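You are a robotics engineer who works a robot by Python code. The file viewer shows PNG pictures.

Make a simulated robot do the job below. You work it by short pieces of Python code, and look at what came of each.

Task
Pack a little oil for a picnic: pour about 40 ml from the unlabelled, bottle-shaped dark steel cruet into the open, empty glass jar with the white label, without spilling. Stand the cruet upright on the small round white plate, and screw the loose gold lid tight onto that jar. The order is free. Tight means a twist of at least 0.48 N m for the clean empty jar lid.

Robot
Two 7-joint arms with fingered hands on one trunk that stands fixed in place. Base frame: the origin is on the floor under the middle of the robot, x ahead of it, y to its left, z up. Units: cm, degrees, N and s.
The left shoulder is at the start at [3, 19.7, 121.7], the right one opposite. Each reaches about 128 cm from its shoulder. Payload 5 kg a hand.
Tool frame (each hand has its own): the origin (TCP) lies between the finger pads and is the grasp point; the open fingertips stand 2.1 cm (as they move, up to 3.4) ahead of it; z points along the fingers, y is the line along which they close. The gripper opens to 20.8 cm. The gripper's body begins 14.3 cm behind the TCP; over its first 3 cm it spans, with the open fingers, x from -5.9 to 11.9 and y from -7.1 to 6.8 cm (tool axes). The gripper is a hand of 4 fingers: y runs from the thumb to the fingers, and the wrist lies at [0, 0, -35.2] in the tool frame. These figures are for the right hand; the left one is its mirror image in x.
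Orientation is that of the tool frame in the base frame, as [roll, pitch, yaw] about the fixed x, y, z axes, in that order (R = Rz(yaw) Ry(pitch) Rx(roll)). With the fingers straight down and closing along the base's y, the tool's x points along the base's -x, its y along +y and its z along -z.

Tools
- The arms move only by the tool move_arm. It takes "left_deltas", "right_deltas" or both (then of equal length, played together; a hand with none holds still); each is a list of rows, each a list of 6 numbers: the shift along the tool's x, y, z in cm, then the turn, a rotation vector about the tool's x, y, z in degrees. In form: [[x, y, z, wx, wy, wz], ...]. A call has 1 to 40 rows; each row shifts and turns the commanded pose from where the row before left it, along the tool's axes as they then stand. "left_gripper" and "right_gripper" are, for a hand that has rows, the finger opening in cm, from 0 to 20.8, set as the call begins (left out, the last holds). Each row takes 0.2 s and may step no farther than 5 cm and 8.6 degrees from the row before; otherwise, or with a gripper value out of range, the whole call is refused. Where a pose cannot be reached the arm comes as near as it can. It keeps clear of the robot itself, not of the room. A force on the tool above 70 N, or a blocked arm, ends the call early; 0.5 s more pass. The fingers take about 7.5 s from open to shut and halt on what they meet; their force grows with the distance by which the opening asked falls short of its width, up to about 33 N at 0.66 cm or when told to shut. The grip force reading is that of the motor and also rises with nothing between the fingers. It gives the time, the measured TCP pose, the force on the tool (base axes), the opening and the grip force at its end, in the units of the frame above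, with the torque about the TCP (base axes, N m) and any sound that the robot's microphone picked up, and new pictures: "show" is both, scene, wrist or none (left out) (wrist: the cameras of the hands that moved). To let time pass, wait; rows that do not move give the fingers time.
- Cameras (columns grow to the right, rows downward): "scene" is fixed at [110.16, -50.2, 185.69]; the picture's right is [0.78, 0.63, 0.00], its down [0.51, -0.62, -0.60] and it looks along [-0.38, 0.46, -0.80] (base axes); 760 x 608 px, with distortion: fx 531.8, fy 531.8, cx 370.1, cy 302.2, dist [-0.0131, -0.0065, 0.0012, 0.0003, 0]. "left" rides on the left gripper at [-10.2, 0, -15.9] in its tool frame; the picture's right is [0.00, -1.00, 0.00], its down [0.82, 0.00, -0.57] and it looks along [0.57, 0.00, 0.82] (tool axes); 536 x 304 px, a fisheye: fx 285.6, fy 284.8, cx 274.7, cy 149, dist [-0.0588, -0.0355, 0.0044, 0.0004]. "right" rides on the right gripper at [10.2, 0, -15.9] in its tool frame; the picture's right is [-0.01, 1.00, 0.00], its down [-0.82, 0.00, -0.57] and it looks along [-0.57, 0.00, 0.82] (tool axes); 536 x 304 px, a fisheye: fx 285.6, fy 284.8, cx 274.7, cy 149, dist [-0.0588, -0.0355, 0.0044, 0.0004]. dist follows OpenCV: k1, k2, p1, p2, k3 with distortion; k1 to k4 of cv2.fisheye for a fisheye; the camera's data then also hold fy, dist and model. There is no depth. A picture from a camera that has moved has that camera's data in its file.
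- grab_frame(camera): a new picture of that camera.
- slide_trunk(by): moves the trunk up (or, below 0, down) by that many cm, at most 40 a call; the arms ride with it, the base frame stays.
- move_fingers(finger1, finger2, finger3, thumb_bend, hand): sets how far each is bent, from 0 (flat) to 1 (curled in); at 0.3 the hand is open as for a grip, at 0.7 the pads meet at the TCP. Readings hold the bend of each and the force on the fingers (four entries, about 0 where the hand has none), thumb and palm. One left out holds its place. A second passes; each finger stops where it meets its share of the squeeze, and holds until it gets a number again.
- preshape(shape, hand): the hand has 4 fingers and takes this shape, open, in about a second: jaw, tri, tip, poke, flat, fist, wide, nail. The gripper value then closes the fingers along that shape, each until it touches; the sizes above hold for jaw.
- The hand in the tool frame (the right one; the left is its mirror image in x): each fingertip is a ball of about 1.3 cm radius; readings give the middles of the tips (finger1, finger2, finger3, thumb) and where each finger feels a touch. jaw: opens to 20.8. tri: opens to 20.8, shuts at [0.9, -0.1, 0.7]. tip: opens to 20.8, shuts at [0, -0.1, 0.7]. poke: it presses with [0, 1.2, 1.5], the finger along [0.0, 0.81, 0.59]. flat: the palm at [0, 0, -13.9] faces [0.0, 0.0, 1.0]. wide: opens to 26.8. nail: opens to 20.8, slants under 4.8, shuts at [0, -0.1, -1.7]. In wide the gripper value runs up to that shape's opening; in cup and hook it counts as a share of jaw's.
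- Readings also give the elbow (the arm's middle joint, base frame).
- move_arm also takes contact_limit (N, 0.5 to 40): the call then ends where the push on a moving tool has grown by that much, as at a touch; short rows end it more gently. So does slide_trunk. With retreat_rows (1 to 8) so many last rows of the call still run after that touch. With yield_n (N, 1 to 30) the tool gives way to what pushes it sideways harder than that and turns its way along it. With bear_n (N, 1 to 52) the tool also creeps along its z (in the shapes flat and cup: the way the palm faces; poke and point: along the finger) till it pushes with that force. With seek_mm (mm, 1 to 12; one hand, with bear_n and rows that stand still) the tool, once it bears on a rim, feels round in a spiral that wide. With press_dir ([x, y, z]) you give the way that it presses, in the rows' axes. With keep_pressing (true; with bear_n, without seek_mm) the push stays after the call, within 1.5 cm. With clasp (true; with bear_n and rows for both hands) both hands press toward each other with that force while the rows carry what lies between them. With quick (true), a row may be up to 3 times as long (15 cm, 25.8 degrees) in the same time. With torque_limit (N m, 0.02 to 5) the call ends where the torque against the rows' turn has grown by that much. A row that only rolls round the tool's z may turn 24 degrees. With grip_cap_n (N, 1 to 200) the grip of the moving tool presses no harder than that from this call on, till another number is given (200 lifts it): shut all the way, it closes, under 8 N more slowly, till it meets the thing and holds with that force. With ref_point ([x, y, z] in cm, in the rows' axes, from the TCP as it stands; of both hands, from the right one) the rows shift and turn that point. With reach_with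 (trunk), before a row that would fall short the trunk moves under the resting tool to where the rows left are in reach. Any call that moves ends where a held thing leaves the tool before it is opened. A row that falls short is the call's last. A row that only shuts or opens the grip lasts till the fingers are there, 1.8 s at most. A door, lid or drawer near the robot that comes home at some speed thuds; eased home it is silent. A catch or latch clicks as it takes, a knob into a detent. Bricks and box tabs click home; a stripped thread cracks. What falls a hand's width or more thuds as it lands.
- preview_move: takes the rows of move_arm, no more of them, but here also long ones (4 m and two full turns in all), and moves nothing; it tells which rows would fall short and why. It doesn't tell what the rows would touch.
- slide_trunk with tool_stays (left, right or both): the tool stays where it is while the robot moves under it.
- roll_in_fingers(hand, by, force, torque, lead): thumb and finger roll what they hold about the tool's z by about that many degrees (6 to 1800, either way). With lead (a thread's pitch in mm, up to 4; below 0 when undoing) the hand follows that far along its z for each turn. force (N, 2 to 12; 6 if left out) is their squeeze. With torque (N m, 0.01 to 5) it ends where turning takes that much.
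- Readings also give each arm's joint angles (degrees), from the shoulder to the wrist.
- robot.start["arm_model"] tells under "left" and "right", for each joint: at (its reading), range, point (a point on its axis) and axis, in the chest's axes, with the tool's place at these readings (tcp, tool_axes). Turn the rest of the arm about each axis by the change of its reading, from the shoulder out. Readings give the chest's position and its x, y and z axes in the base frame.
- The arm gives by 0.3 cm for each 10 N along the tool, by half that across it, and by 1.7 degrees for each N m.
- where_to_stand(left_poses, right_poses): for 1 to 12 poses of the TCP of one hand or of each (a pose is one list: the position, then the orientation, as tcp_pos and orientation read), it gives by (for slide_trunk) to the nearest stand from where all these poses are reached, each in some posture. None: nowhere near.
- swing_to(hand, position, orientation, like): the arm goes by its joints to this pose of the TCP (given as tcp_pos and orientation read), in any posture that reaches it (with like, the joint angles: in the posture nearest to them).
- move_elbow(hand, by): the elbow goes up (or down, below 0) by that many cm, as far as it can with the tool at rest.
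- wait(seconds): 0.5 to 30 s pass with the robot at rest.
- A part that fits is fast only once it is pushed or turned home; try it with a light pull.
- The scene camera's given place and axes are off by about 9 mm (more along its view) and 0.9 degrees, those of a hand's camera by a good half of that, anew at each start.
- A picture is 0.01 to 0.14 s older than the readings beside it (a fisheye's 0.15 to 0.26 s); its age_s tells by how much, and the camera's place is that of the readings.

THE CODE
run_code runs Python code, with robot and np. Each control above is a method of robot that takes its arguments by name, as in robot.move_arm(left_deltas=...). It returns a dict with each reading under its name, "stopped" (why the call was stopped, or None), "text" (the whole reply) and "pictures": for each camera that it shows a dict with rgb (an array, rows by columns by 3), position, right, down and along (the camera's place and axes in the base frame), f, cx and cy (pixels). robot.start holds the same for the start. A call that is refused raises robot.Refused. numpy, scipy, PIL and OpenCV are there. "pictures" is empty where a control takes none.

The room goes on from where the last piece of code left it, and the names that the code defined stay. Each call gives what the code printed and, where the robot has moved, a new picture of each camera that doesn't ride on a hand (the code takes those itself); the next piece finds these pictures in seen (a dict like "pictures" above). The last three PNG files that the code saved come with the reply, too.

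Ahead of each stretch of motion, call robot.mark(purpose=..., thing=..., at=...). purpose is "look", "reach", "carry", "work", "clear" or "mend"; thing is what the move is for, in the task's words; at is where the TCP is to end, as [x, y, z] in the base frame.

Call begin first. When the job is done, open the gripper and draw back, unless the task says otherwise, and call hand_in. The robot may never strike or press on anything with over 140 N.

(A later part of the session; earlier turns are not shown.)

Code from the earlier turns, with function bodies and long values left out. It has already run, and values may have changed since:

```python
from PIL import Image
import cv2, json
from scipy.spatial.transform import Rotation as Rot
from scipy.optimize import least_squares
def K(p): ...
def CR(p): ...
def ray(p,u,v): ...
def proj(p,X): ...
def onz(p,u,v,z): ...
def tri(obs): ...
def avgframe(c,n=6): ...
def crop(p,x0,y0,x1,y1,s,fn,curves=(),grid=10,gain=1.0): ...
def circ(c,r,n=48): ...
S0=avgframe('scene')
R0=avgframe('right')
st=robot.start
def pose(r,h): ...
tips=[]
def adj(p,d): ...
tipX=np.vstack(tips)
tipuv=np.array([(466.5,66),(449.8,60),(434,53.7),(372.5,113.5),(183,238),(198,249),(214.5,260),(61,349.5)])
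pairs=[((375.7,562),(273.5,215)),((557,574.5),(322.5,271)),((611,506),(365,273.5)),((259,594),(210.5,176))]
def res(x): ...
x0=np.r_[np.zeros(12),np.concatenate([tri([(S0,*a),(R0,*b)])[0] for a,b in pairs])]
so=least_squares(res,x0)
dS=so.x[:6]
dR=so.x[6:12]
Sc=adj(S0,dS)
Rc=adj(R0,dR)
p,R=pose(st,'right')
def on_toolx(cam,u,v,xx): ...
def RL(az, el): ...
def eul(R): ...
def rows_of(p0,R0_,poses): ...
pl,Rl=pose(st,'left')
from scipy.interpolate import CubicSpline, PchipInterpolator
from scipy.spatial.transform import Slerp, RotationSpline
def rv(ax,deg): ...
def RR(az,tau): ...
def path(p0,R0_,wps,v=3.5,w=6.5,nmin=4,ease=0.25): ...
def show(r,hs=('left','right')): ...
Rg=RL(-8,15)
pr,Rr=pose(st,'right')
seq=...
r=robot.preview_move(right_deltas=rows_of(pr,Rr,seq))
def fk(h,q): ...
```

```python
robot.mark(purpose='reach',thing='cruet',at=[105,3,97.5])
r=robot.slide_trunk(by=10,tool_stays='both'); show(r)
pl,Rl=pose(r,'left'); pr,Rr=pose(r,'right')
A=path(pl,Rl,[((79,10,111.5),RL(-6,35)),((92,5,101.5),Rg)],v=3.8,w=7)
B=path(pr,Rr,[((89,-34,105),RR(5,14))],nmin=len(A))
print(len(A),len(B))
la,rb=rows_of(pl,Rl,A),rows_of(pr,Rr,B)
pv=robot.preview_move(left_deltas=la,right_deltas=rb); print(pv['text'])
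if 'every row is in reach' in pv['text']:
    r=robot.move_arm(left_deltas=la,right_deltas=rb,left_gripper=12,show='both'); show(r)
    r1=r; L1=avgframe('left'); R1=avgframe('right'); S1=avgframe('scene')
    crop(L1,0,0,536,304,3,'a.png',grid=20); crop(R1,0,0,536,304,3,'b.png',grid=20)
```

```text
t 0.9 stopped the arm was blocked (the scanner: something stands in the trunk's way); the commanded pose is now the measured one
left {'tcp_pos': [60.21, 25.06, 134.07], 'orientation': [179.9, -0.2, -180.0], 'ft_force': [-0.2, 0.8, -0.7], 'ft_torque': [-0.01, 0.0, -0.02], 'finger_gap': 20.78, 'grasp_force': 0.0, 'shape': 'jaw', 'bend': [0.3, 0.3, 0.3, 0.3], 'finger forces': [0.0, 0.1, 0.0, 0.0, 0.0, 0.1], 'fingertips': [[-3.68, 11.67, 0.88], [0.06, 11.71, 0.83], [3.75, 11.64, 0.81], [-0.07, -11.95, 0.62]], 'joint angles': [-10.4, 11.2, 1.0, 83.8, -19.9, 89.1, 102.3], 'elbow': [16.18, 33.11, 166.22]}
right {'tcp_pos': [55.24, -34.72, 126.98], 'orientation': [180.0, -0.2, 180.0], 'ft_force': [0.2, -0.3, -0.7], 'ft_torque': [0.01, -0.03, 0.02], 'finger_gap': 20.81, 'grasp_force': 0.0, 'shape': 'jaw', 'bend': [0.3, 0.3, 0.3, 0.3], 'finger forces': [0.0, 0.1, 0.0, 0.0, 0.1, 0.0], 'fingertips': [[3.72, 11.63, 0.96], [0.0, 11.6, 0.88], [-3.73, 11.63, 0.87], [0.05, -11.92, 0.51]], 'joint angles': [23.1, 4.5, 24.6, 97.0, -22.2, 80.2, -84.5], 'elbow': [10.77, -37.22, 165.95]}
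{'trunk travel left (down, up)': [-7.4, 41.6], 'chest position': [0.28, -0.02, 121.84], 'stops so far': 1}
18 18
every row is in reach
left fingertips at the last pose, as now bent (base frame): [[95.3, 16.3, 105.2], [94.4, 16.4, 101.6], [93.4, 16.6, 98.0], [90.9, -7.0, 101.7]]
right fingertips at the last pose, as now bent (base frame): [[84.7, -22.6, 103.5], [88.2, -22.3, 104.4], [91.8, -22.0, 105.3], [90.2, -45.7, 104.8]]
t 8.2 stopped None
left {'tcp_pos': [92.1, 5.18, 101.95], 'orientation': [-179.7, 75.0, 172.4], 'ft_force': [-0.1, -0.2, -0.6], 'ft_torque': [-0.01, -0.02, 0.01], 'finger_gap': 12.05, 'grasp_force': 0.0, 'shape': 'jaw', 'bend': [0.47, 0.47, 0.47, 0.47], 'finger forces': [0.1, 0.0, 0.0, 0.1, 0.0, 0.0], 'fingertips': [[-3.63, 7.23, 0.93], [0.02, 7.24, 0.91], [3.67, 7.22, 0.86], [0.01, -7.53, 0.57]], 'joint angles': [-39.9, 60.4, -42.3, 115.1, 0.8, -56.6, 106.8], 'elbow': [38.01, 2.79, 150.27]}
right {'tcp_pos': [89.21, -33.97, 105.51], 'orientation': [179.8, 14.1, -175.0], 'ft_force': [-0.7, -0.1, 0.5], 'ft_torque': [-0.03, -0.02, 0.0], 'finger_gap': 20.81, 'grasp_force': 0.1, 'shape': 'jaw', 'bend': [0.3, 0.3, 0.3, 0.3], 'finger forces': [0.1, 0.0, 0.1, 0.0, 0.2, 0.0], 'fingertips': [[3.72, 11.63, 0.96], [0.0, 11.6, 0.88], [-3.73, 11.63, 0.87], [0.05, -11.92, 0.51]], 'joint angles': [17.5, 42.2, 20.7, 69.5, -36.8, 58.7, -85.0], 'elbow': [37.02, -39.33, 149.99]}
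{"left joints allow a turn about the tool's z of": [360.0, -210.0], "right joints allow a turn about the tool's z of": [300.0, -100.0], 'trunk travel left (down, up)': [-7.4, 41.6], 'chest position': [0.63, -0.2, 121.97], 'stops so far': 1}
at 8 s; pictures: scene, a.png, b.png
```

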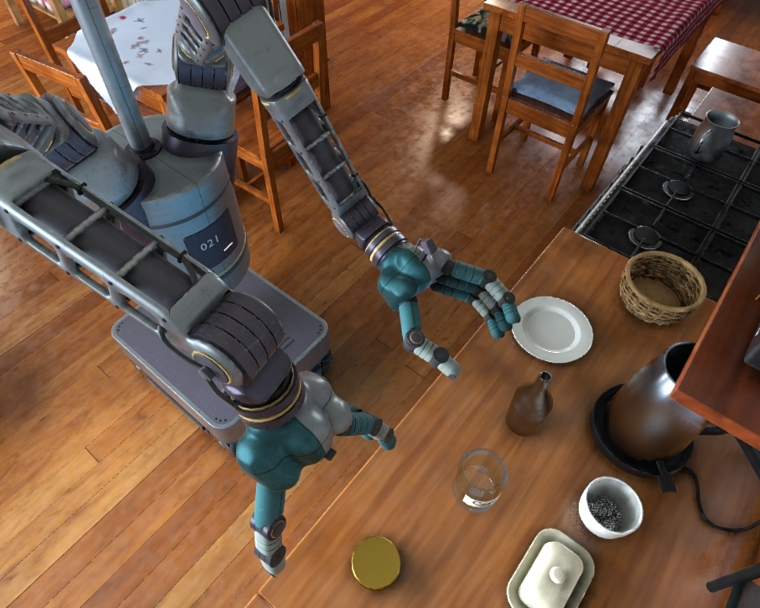

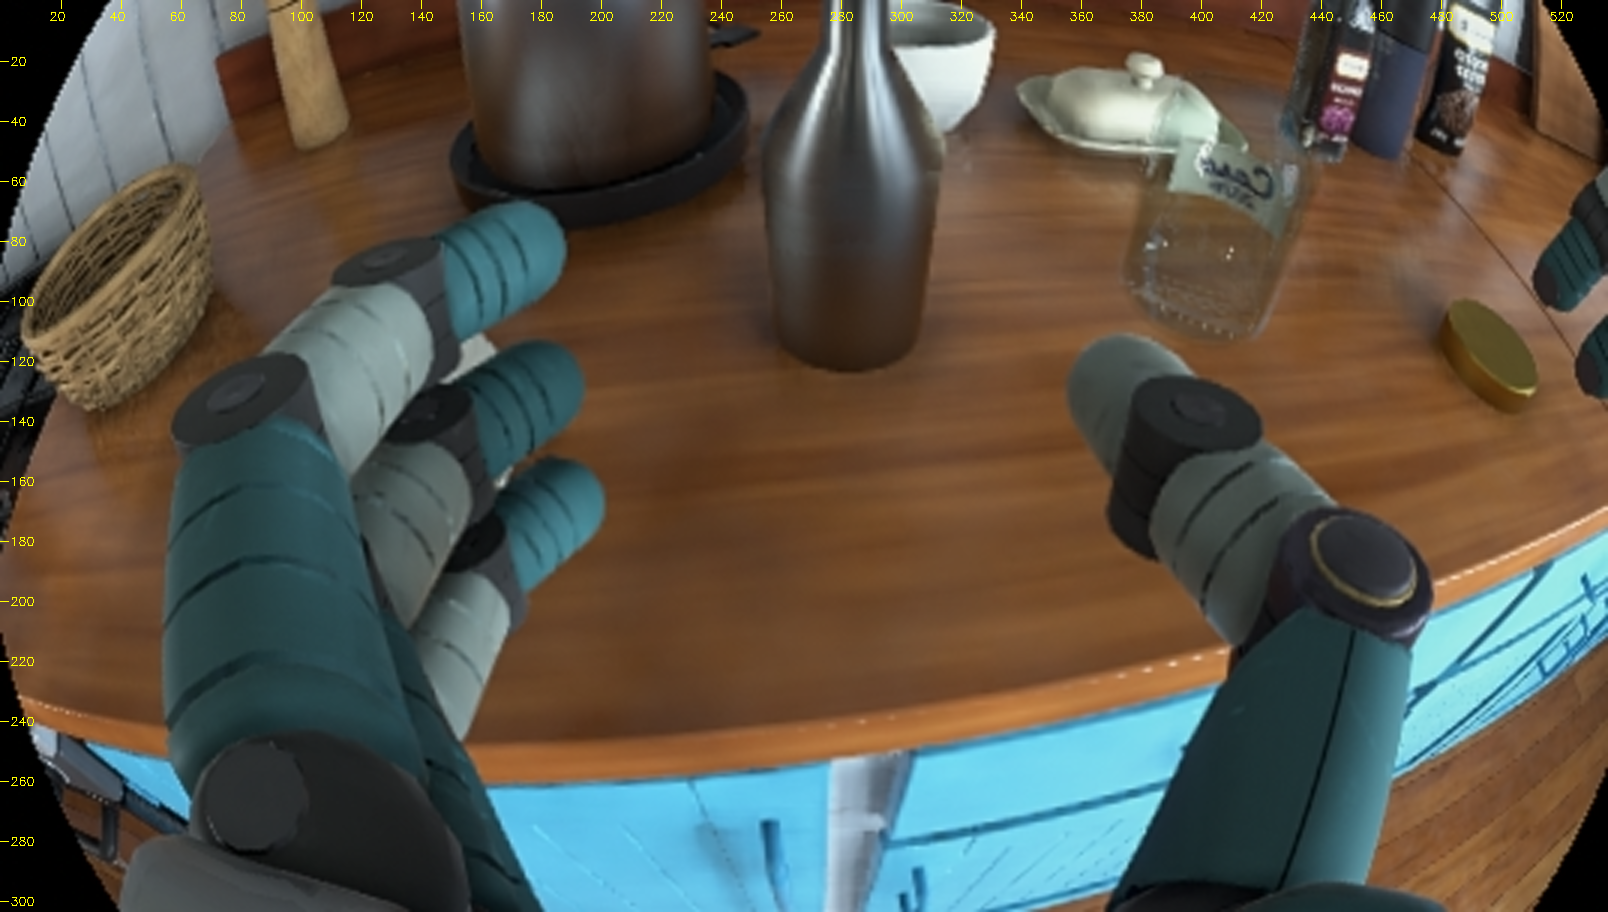

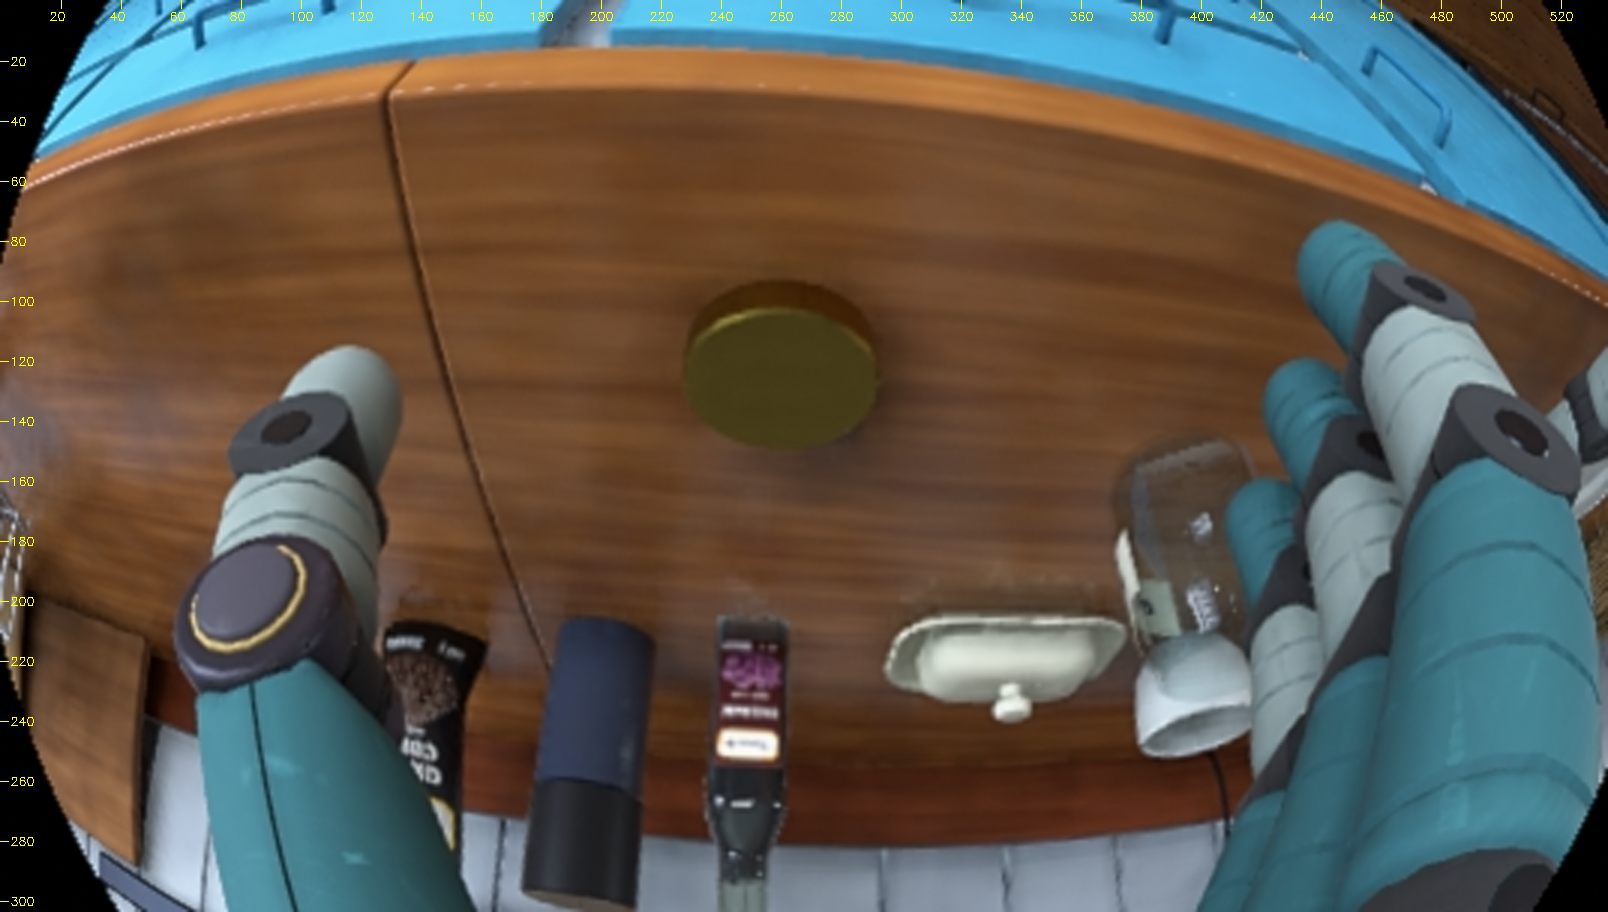

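```python
crop(L1,240,0,450,135,7,'a.png',gain=1.7)
crop(R1,350,130,440,260,9,'b.png',gain=1.9)
tips1=[pose(r1,h)[0]+np.array(r1[h+'_fingertips'])@pose(r1,h)[1].T for h in('left','right')]
crop(adj(S1,dS),370,225,610,460,6,'c.png',curves=tips1)
print(proj(L1,tips1[0]),proj(R1,tips1[1]))
```

```text
[[165.63  81.3 ]
 [173.7  128.14]
 [182.55 168.22]
 [379.68 130.68]] [[436.04  89.34]
 [425.16 133.34]
 [413.46 171.07]
 [119.43 135.84]]
at 8 s; pictures: a.png, b.png, c.png
```

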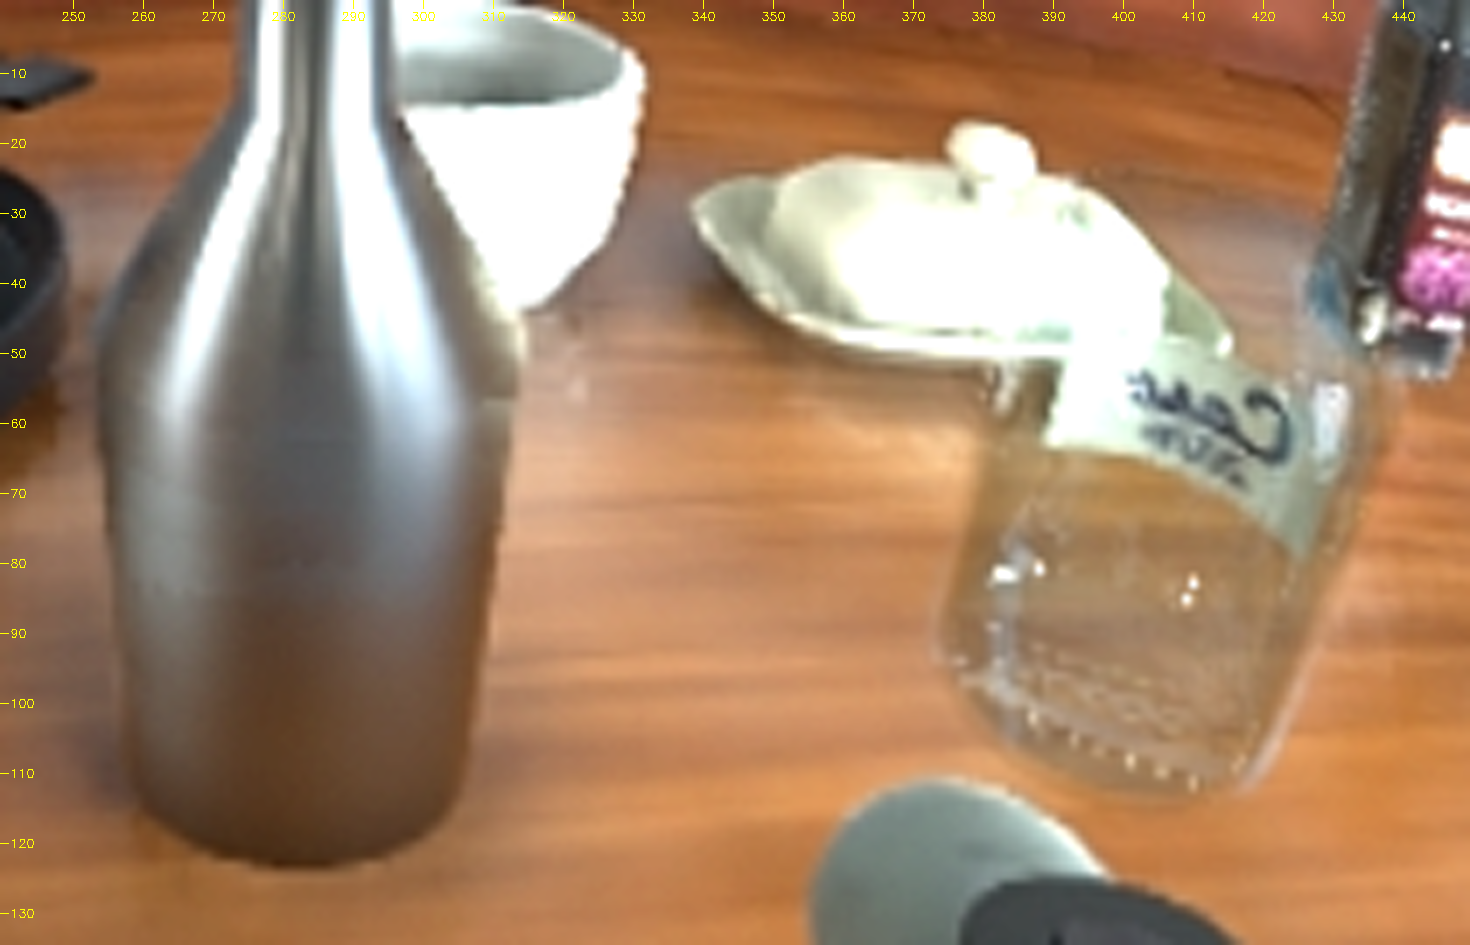

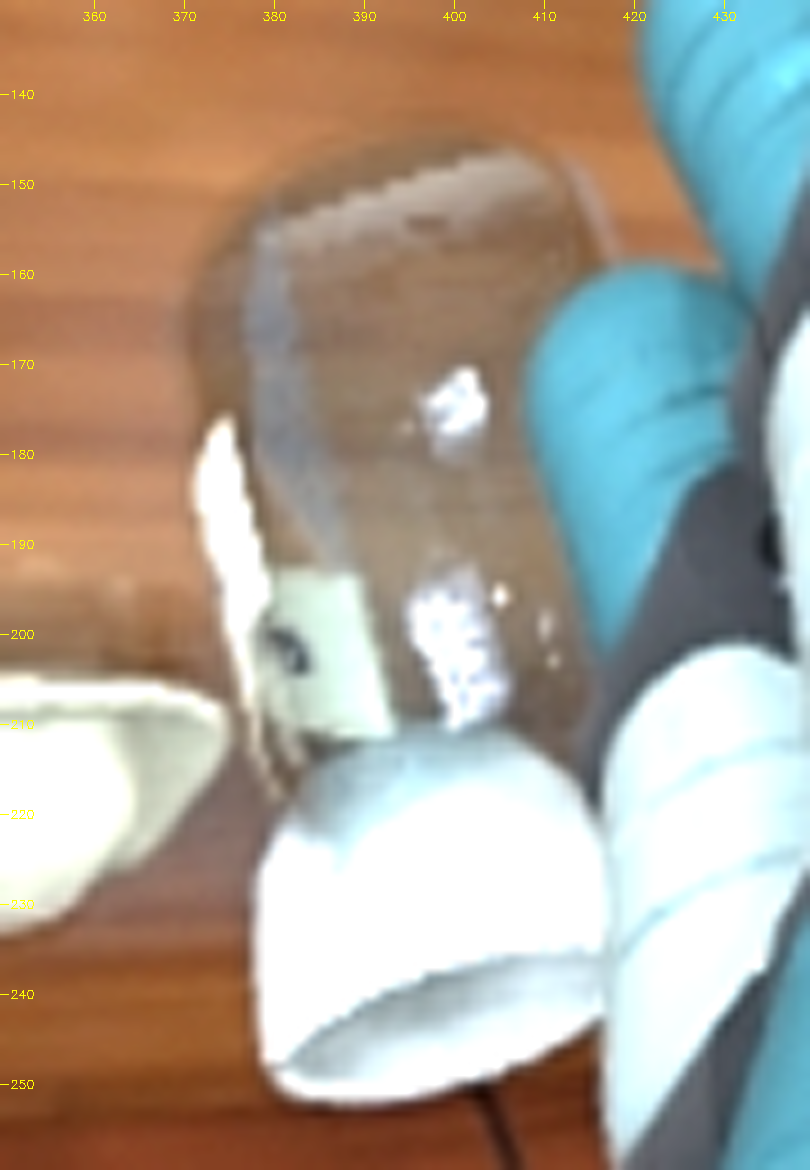

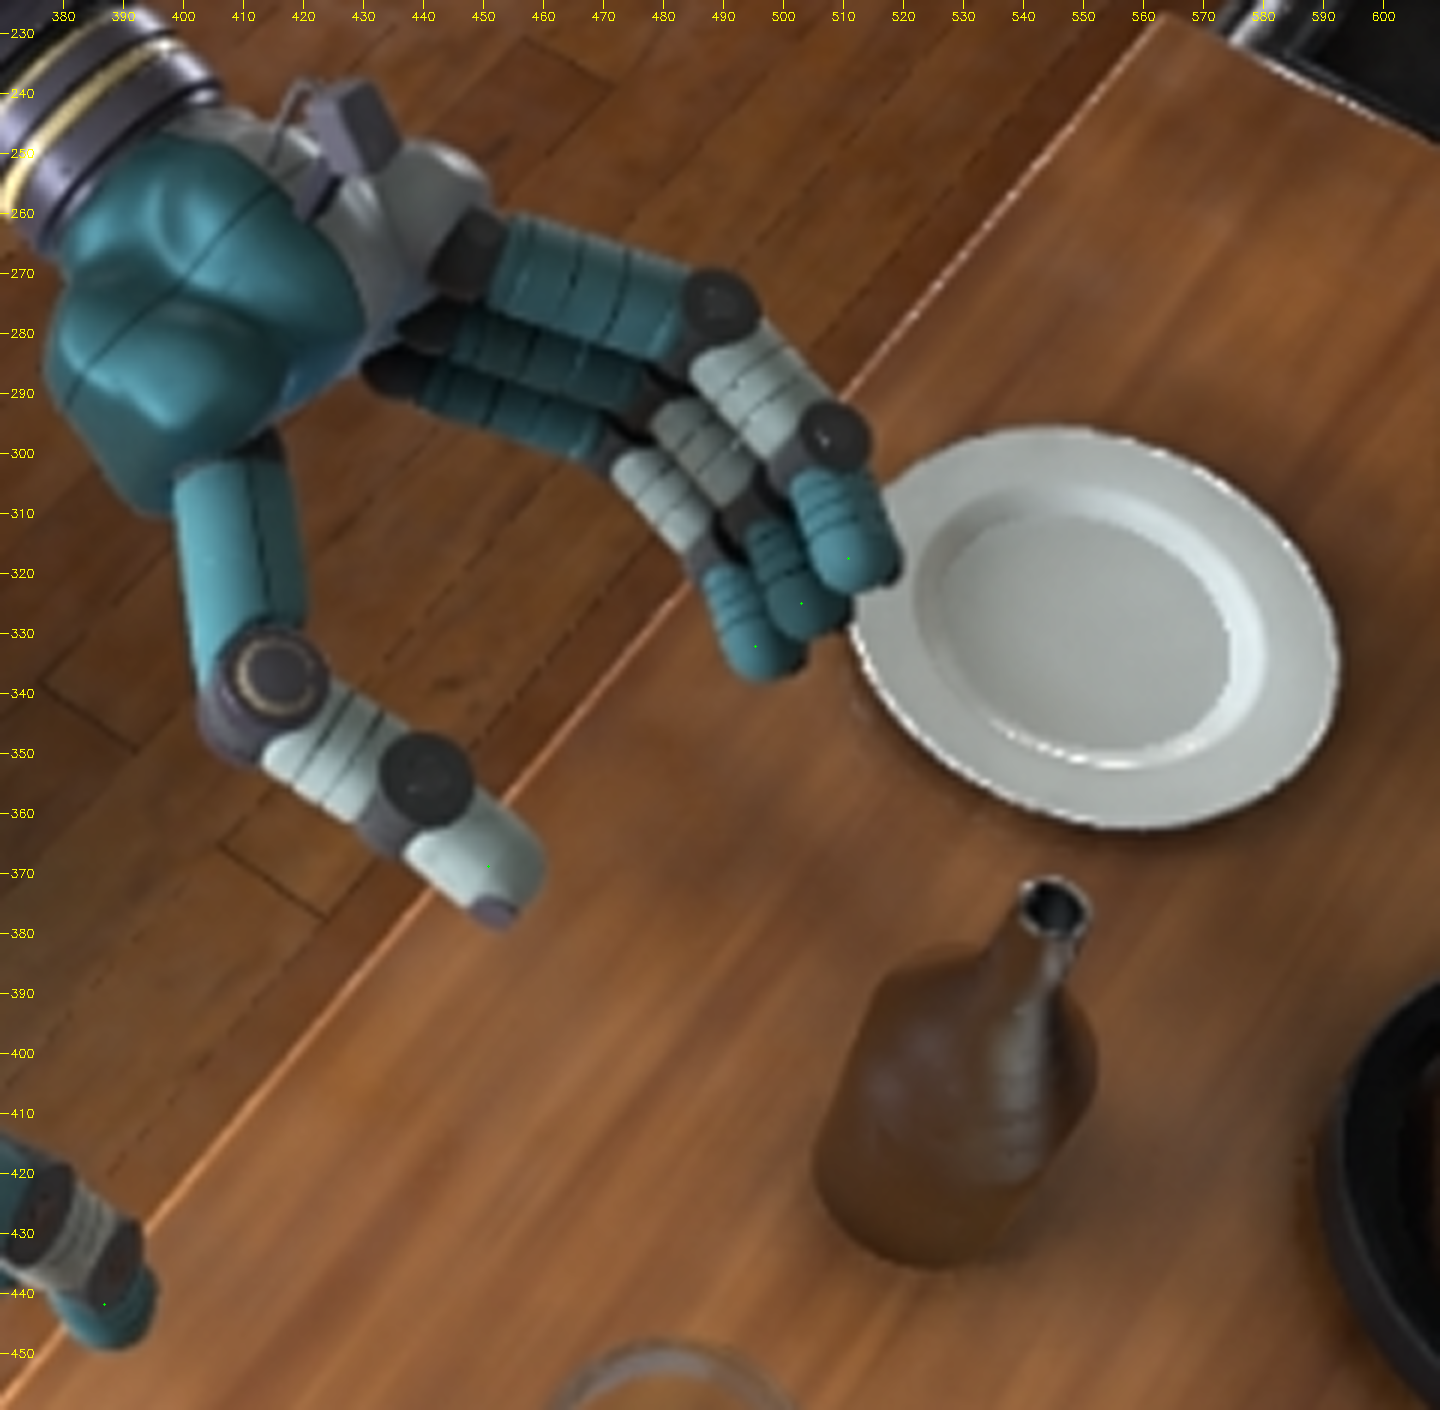

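```python
def snap(p,pts,w=2.5):
    # move rough outline points along their normals to the strongest colour edge
    from scipy.ndimage import map_coordinates, gaussian_filter
    im=np.stack([gaussian_filter(p['rgb'][...,c].astype(float),.5) for c in range(3)],-1)
    pts=np.array(pts,float); t=np.gradient(pts,axis=0); n=np.c_[t[:,1],-t[:,0]]; n/=np.linalg.norm(n,axis=1)[:,None]
    s=np.arange(-w,w+.01,.1); out=[]
    for a,b in zip(pts,n):
        g=0
        for c in range(3):
            f=lambda o:map_coordinates(im[...,c],[a[1]+(s+o)*b[1],a[0]+(s+o)*b[0]],order=3,mode='nearest')
            g=g+(f(.6)-f(-.6))**2
        out.append(a+s[np.argmax(g)]*b)
    return np.array(out)
def mark_px(p,x0,y0,x1,y1,s,fn,lists,gain=1.3,curves=()):
    crop(p,x0,y0,x1,y1,s,fn,gain=gain,curves=curves,grid=10 if s>3 else 20); im=np.array(Image.open(fn))
    for L in lists:
        for a in L: cv2.circle(im,(int((a[0]-x0+.5)*s),int((a[1]-y0+.5)*s)),2,(255,0,0),-1)
    Image.fromarray(im).save(fn)
c3=lambda L:np.array(L)/3-.5
Ltip=[snap(L1,c3(a)) for a in ([(505,202),(530,201),(552,213),(565,240),(562,272),(545,294)],[(520,342),(545,341),(570,353),(583,380),(578,408),(562,425)],[(545,459),(568,459),(590,471),(604,495),(602,522),(590,540)],[(1072,410),(1067,380),(1078,353),(1100,337),(1130,334),(1160,345)])]
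Rtip=[snap(R1,c3(a)) for a in ([(1302,290),(1297,265),(1305,240),(1322,225),(1345,220),(1365,228)],[(1267,425),(1263,400),(1272,376),(1290,362),(1312,358),(1332,366)],[(1228,540),(1226,512),(1236,492),(1255,480),(1280,479)],[(305,365),(330,348),(360,347),(385,363),(401,395),(398,430)])]
lidR1_far=snap(R1,c3([(684,375),(695,408),(720,432),(750,445),(785,449),(820,443),(850,426),(872,400),(878,372)]))
lidR1_bot=snap(R1,c3([(697,322),(720,297),(750,283),(780,279),(812,285),(842,300),(865,325)]))
lidR1_near=snap(R1,c3([(700,338),(722,318),(752,307),(785,305),(815,311),(845,326),(866,346)]))
t=np.linspace(0,2*np.pi,24,endpoint=False)
lidS=snap(S0,np.c_[375.5+24.6*np.cos(t),562.3+26.6*np.sin(t)],1.5)
lidR0=snap(R0,np.c_[273.5+15*np.cos(t),215+10.4*np.sin(t)],1.5)
lidL1_far=snap(L1,c3([(1462,299),(1485,306),(1510,326),(1528,352),(1537,378)]))
lidL1_bot=snap(L1,c3([(1441,340),(1450,365),(1470,390),(1495,407),(1515,412)]))
mark_px(L1,130,50,536,200,4,'a.png',Ltip+[lidL1_far,lidL1_bot]); mark_px(R1,80,60,480,200,4,'b.png',Rtip+[lidR1_far,lidR1_bot,lidR1_near])
mark_px(S1,235,425,520,600,5,'c.png',[lidS])
```

```text
at 8 s; pictures: a.png, b.png, c.png
```

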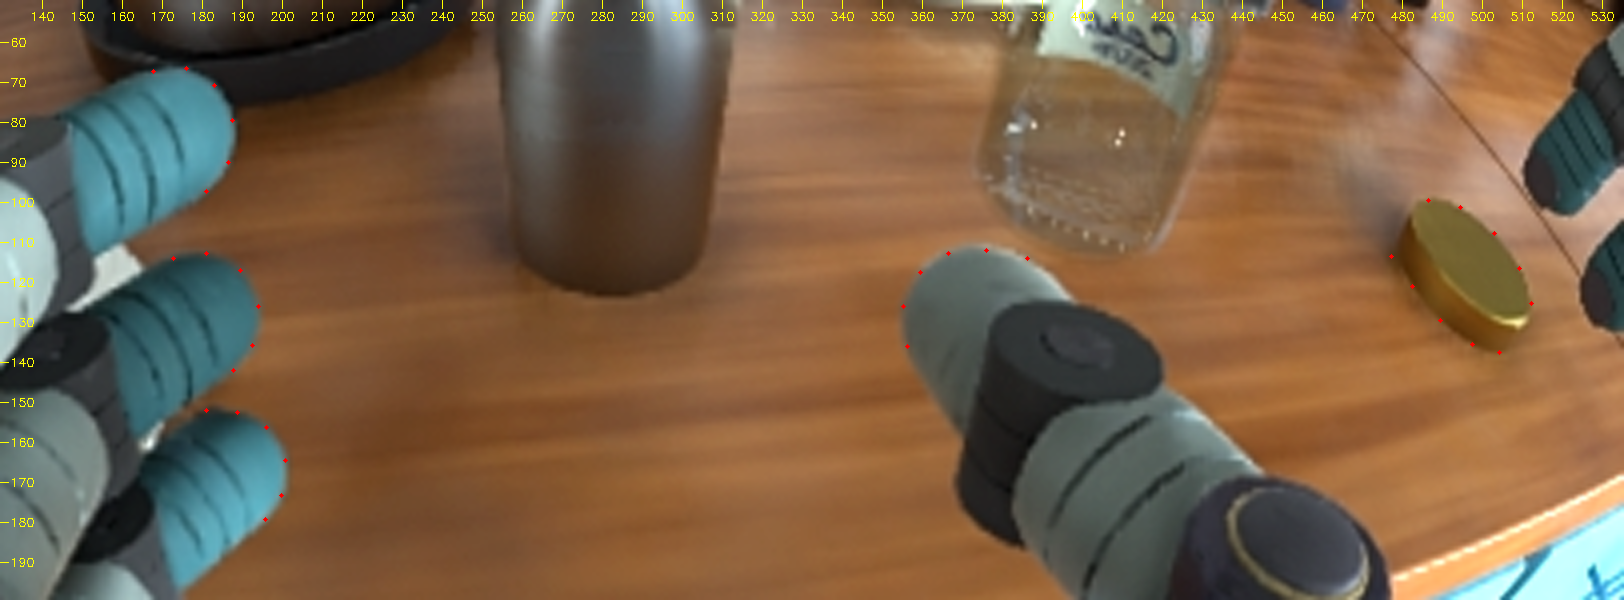

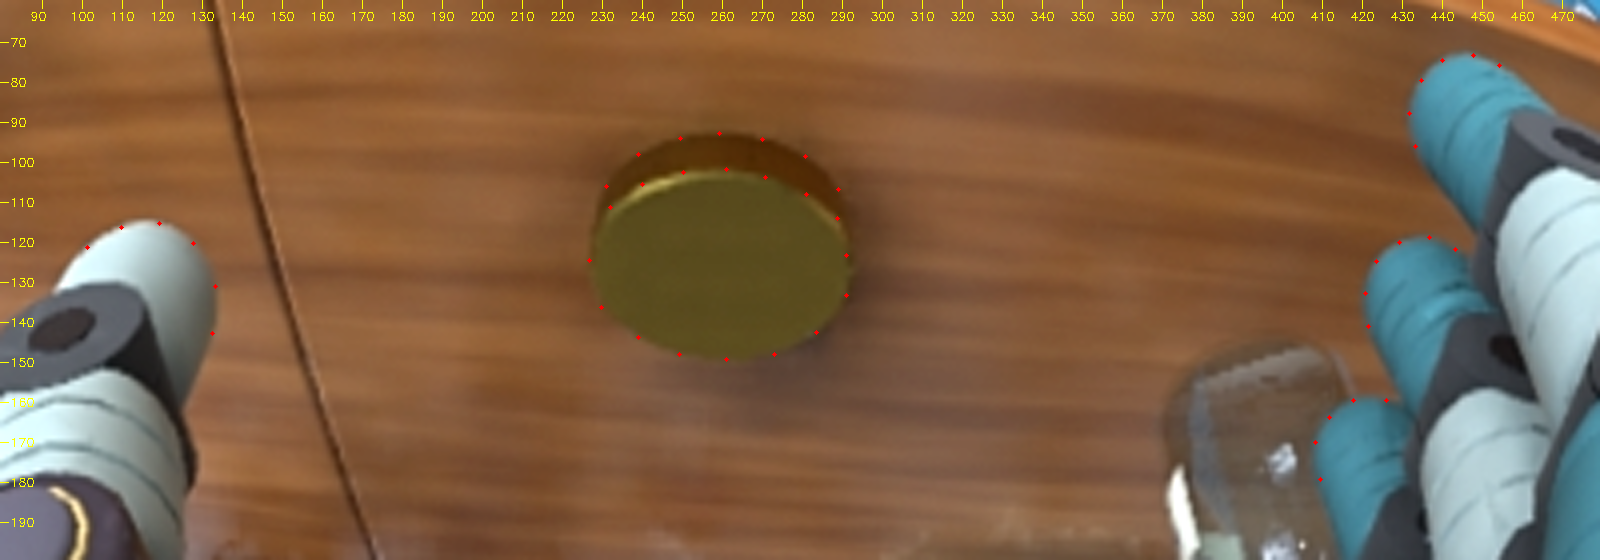

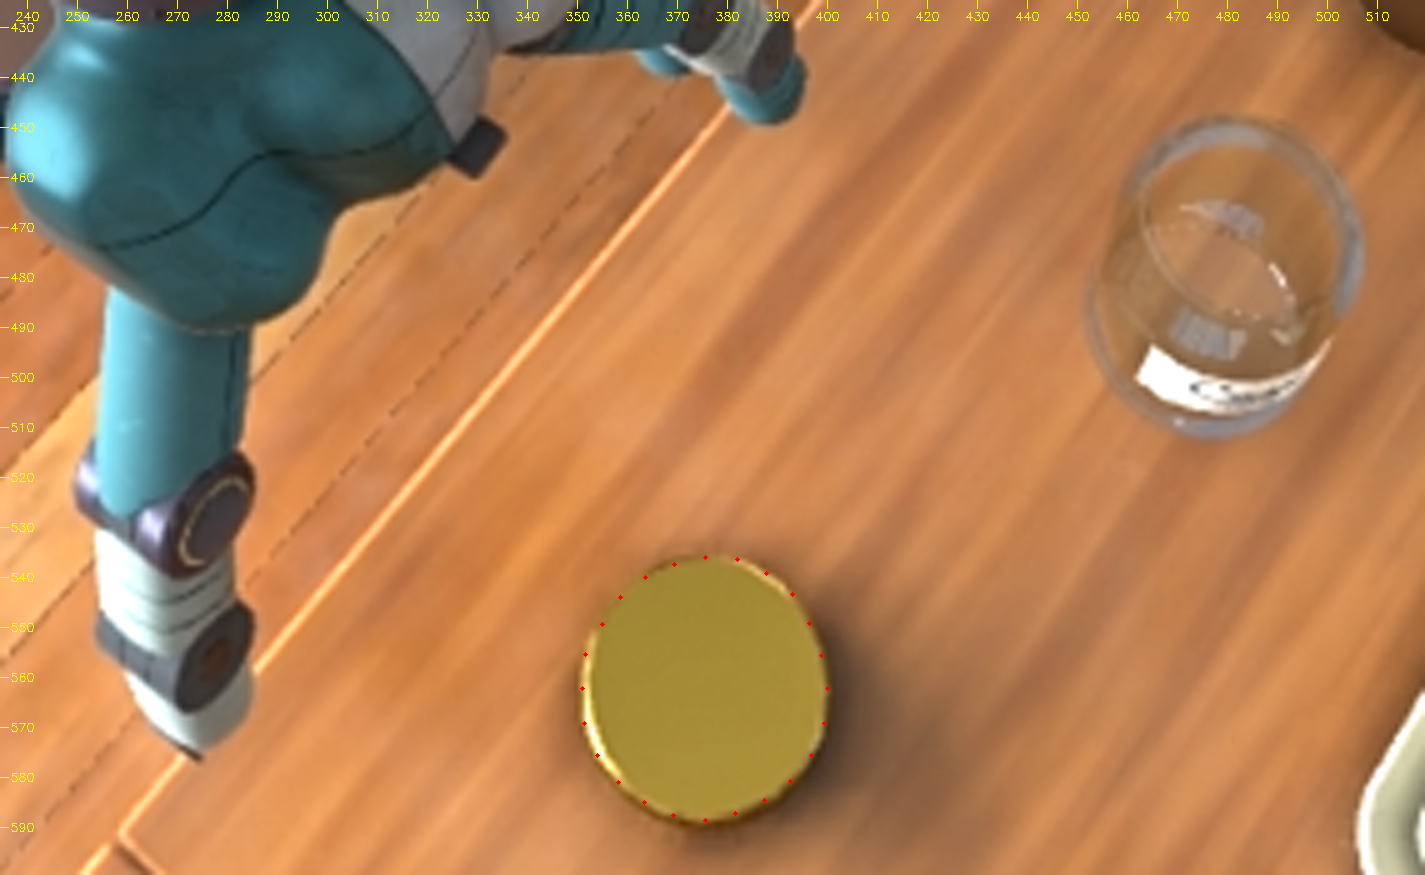

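```python
def rays(p,uv):
    pt=np.array(uv,float).reshape(-1,1,2)
    q=(cv2.fisheye.undistortPoints if p['model']=='fisheye' else cv2.undistortPoints)(pt,K(p),np.array(p['dist'],float))[:,0]
    d=np.c_[q,np.ones(len(q))]@CR(p).T; return d/np.linalg.norm(d,axis=1)[:,None]
def r_ball(p,uv,c,r):
    d=rays(p,uv); v=c-p['position']; return (np.linalg.norm(np.cross(d,v),axis=1)-r)/np.linalg.norm(v)*p['f']
def r_circ(p,uv,c,r,n=(0,0,1.)):
    n=np.array(n,float); c=np.array(c,float); d=rays(p,uv); s=((c-p['position'])@n)/(d@n); X=p['position']+d*s[:,None]-c
    rr=np.linalg.norm(X,axis=1); e=X/rr[:,None]; tn=np.cross(n,e); m=np.cross(tn,d); m/=np.linalg.norm(m,axis=1)[:,None]
    return (rr-r)*np.abs((e*m).sum(1))/np.abs(s)*p['f']
def r_cyl(p,uv,c,r,n=(0,0,1.)):
    d=rays(p,uv); m=np.cross(d,n); m/=np.linalg.norm(m,axis=1)[:,None]; v=np.array(c)-p['position']
    return (np.abs(m@v)-r)/np.linalg.norm(v)*p['f']
def r_line(p,uv,c,n):
    d=rays(p,uv); m=np.cross(d,n); m/=np.linalg.norm(m,axis=1)[:,None]; v=np.array(c)-p['position']
    return (m@v)/np.linalg.norm(np.cross(v,n))*p['f']
crL_side=np.vstack([snap(L1,[(254,58),(255,70),(256,85),(257,100)],1.5),snap(L1,[(312.5,62),(311,75),(309,88),(307,100)],1.5)])
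crL_bot=snap(L1,[(260,115),(266,120),(274,122.6),(283,123.4),(292,122),(299,119),(304,114)],1.5)
crS_bot=snap(S0,[(505,418),(506.5,425),(511,430.5),(518,434.5),(525,436),(531,435)],1.5)
crS_top=np.c_[545.2+5.8*np.cos(t[::2]),376+5.1*np.sin(t[::2]+.15)]
crS_sh=snap(S0,[(517,387),(522,384),(528,382)],1.2); crS_sh=np.vstack([crS_sh,snap(S0,[(549,393),(552,399),(552.3,405)],1.2)])
edgeR1=c3([(60,172),(180,130),(300,108),(430,89),(520,86),(765,86),(805,87)])
edgeL1=c3([(20,697),(55,708),(860,721),(905,715),(1155,663),(1200,653)])
edgeS=[(265,583),(290,552),(330,504),(370,457),(470,340),(522,277),(538,257),(555,236)]
ptsobs=[[('S0',557.3,574.5),('R0',322.5,271),('R1',336.8,236),('L1',381.3,20.3)],
        [('S0',259,591.5),('R0',210.3,176),('R1',130,30.5)]]
tipX2=np.vstack([tipX,tips1[0],tips1[1][2:]]); tipuv2=np.vstack([tipuv,[(511.3,316.3),(504,324.3),(496.8,331.5),(451.5,369.5),(388.3,441.6),(273.5,564)]])
def unpack(x): return x[:6],x[6:12],x[12:18],x[18:]
def res(x):
    a,b,c,y=unpack(x); C=dict(S0=adj(S0,a),R0=adj(R0,b),R1=adj(R1,b),L1=adj(L1,c))
    zt,lx,ly,lh,lr,cx,cy,cr,ch,crm,csh,rf,rt,ex,es=y[:15]; X=y[15:].reshape(-1,3)
    o={}
    o['prior']=np.r_[a[:3]/np.array([.6,.6,1]),a[3:]/.6,b[:3]/np.array([.35,.35,.6]),b[3:]/.4,c[:3]/np.array([.35,.35,.6]),c[3:]/.4,(rf-1.25)/.1,(rt-1.5)/.1]
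    o['tipS']=(proj(C['S0'],tipX2)-tipuv2).ravel()/1.0
    o['tipL']=np.concatenate([r_ball(C['L1'],Ltip[i],tips1[0][i],rt if i==3 else rf) for i in range(4)])/1.5
    o['tipR']=np.concatenate([r_ball(C['R1'],Rtip[i],tips1[1][i],rt if i==3 else rf) for i in range(4)])/1.5
    top=(lx,ly,zt+lh); bot=(lx,ly,zt)
    o['lid']=np.r_[r_circ(C['S0'],lidS,top,lr),r_circ(C['R0'],lidR0,top,lr),r_circ(C['R1'],lidR1_far,top,lr),r_circ(C['R1'],lidR1_near,top,lr),r_circ(C['R1'],lidR1_bot,bot,lr),r_circ(C['L1'],lidL1_far,top,lr),r_circ(C['L1'],lidL1_bot[1:],bot,lr)]
    o['cruet']=np.r_[r_cyl(C['L1'],crL_side,(cx,cy,97),cr),r_circ(C['L1'],crL_bot,(cx,cy,zt+.1),cr),r_circ(C['S0'],crS_bot,(cx,cy,zt+.1),cr),r_circ(C['S0'],crS_top,(cx,cy,zt+ch),crm),r_circ(C['S0'],crS_sh,(cx,cy,zt+csh),cr)]
    o['edge']=np.concatenate([r_line(C[k],e,(ex,0,zt-.05),np.array([es,1,0])) for k,e in(('R1',edgeR1),('L1',edgeL1),('S0',edgeS))])
    o['pts']=np.concatenate([proj(C[k],Y)[0]-(u,v) for ob,Y in zip(ptsobs,X) for k,u,v in ob])
    return o
x0=np.r_[dS,np.zeros(12),92,100.3,-34.9,1.4,3.8,106,3,3.3,16,1,9,1.3,1.5,88.7,0,123,-20,98,88.7,-50,92]
so=least_squares(lambda x:np.concatenate(list(res(x).values())),x0,loss='soft_l1'); dS,dR,dL,y=unpack(so.x)
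print(dS,dR,dL); print(dict(zip('zt,lx,ly,lh,lr,cx,cy,cr,ch,crm,csh,rf,rt,ex,es'.split(','),y[:15].round(3))),y[15:])
print({k:round(float(np.sqrt(np.mean(v**2))),2) for k,v in res(so.x).items()})
ZT=y[0]
Sc,L1c,R1c,R0c=adj(S0,dS),adj(L1,dL),adj(R1,dR),adj(R0,dR)
jL_side=[(380,63),(376.5,78),(373.5,90),(436.5,63),(431,82),(424,100)]; jL_bot=[(378,101),(386,108.5),(396,113),(406,114.7),(415,113.5)]
jR_bot=[(371,160),(376,152.5),(385,147),(395,144),(404,144),(412,147)]; jR_side=[(370.5,170),(418,157)]
jS_bot=[(451.5,485),(453,495),(459,505),(468,511),(478,512.5),(488,510)]; jS_sh=[(463,456.5),(470,450),(480,447.3),(492,450),(502,458.5),(507.3,470),(507.3,480)]
def rj(x):
    jx,jy,jr,js=x
    return np.r_[r_cyl(L1c,jL_side,(jx,jy,96),jr),r_circ(L1c,jL_bot,(jx,jy,ZT+.2),jr),r_circ(R1c,jR_bot,(jx,jy,ZT+.2),jr),r_cyl(R1c,jR_side,(jx,jy,96),jr),r_circ(Sc,jS_bot,(jx,jy,ZT+.3),jr),r_circ(Sc,jS_sh,(jx,jy,ZT+js),jr)]
sj=least_squares(rj,[106,-14,4,8]); print('jar',sj.x,sj.fun)
plS=snap(S0,[(511,326),(514,340),(524,351),(540,360),(560,362.5),(578,358),(590,347),(592.5,333),(586,316),(570,301),(546,295),(528,299),(516,309)])
for h in(1.2,1.8):
    sp=least_squares(lambda x:r_circ(Sc,plS,(x[0],x[1],ZT+h),x[2]),[101,24,8]); print('plate',sp.x)
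J=sj.x
cv=[circ((J[0],J[1],ZT),J[2]),circ((J[0],J[1],ZT+J[3]),J[2]),circ((J[0],J[1],ZT+10),3.5),circ((y[5],y[6],ZT),y[7]),circ((y[5],y[6],ZT+y[10]),y[7]),circ((y[5],y[6],ZT+y[8]),y[9]),circ((y[5],y[6],ZT+13),y[9])]
crop(L1c,240,0,450,135,7,'a.png',curves=cv,gain=1.1); crop(R1c,350,130,440,260,9,'b.png',curves=cv,gain=1.2); crop(Sc,430,355,580,525,7,'c.png',curves=cv,gain=1.3)
```

```text
[ 0.39  0.04 -0.34  0.74  0.21 -0.15] [-0.44 -0.12  1.18  0.01  0.42 -0.29] [-0.09 -0.02 -1.04 -0.19  0.17  0.19]
{'zt': np.float64(92.005), 'lx': np.float64(99.962), 'ly': np.float64(-35.01), 'lh': np.float64(1.65), 'lr': np.float64(3.896), 'cx': np.float64(105.985), 'cy': np.float64(2.177), 'cr': np.float64(3.282), 'ch': np.float64(16.882), 'crm': np.float64(0.955), 'csh': np.float64(9.036), 'rf': np.float64(1.221), 'rt': np.float64(1.521), 'ex': np.float64(88.187), 'es': np.float64(0.003)} [123.03 -19.59  97.09  88.15 -49.71  91.8 ]
{'prior': 0.81, 'tipS': 0.79, 'tipL': 0.34, 'tipR': 0.29, 'lid': 0.45, 'cruet': 0.36, 'edge': 0.61, 'pts': 0.44}
jar [106.01 -14.89   3.76  10.08] [ 0.26 -0.15 -0.45 -0.2   1.15  1.33 -1.31 -0.76 -0.87 -0.85  0.02 -2.09
 -1.42 -1.46 -1.26 -0.98  0.42 -0.95  2.15  1.1   0.64  0.7   0.65  0.5
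  1.1   0.35  0.17  0.07 -0.06 -0.32 -0.01  0.63]
plate [100.47  24.18   8.58]
plate [100.53  23.7    8.53]
at 8 s; pictures: a.png, b.png, c.png
```

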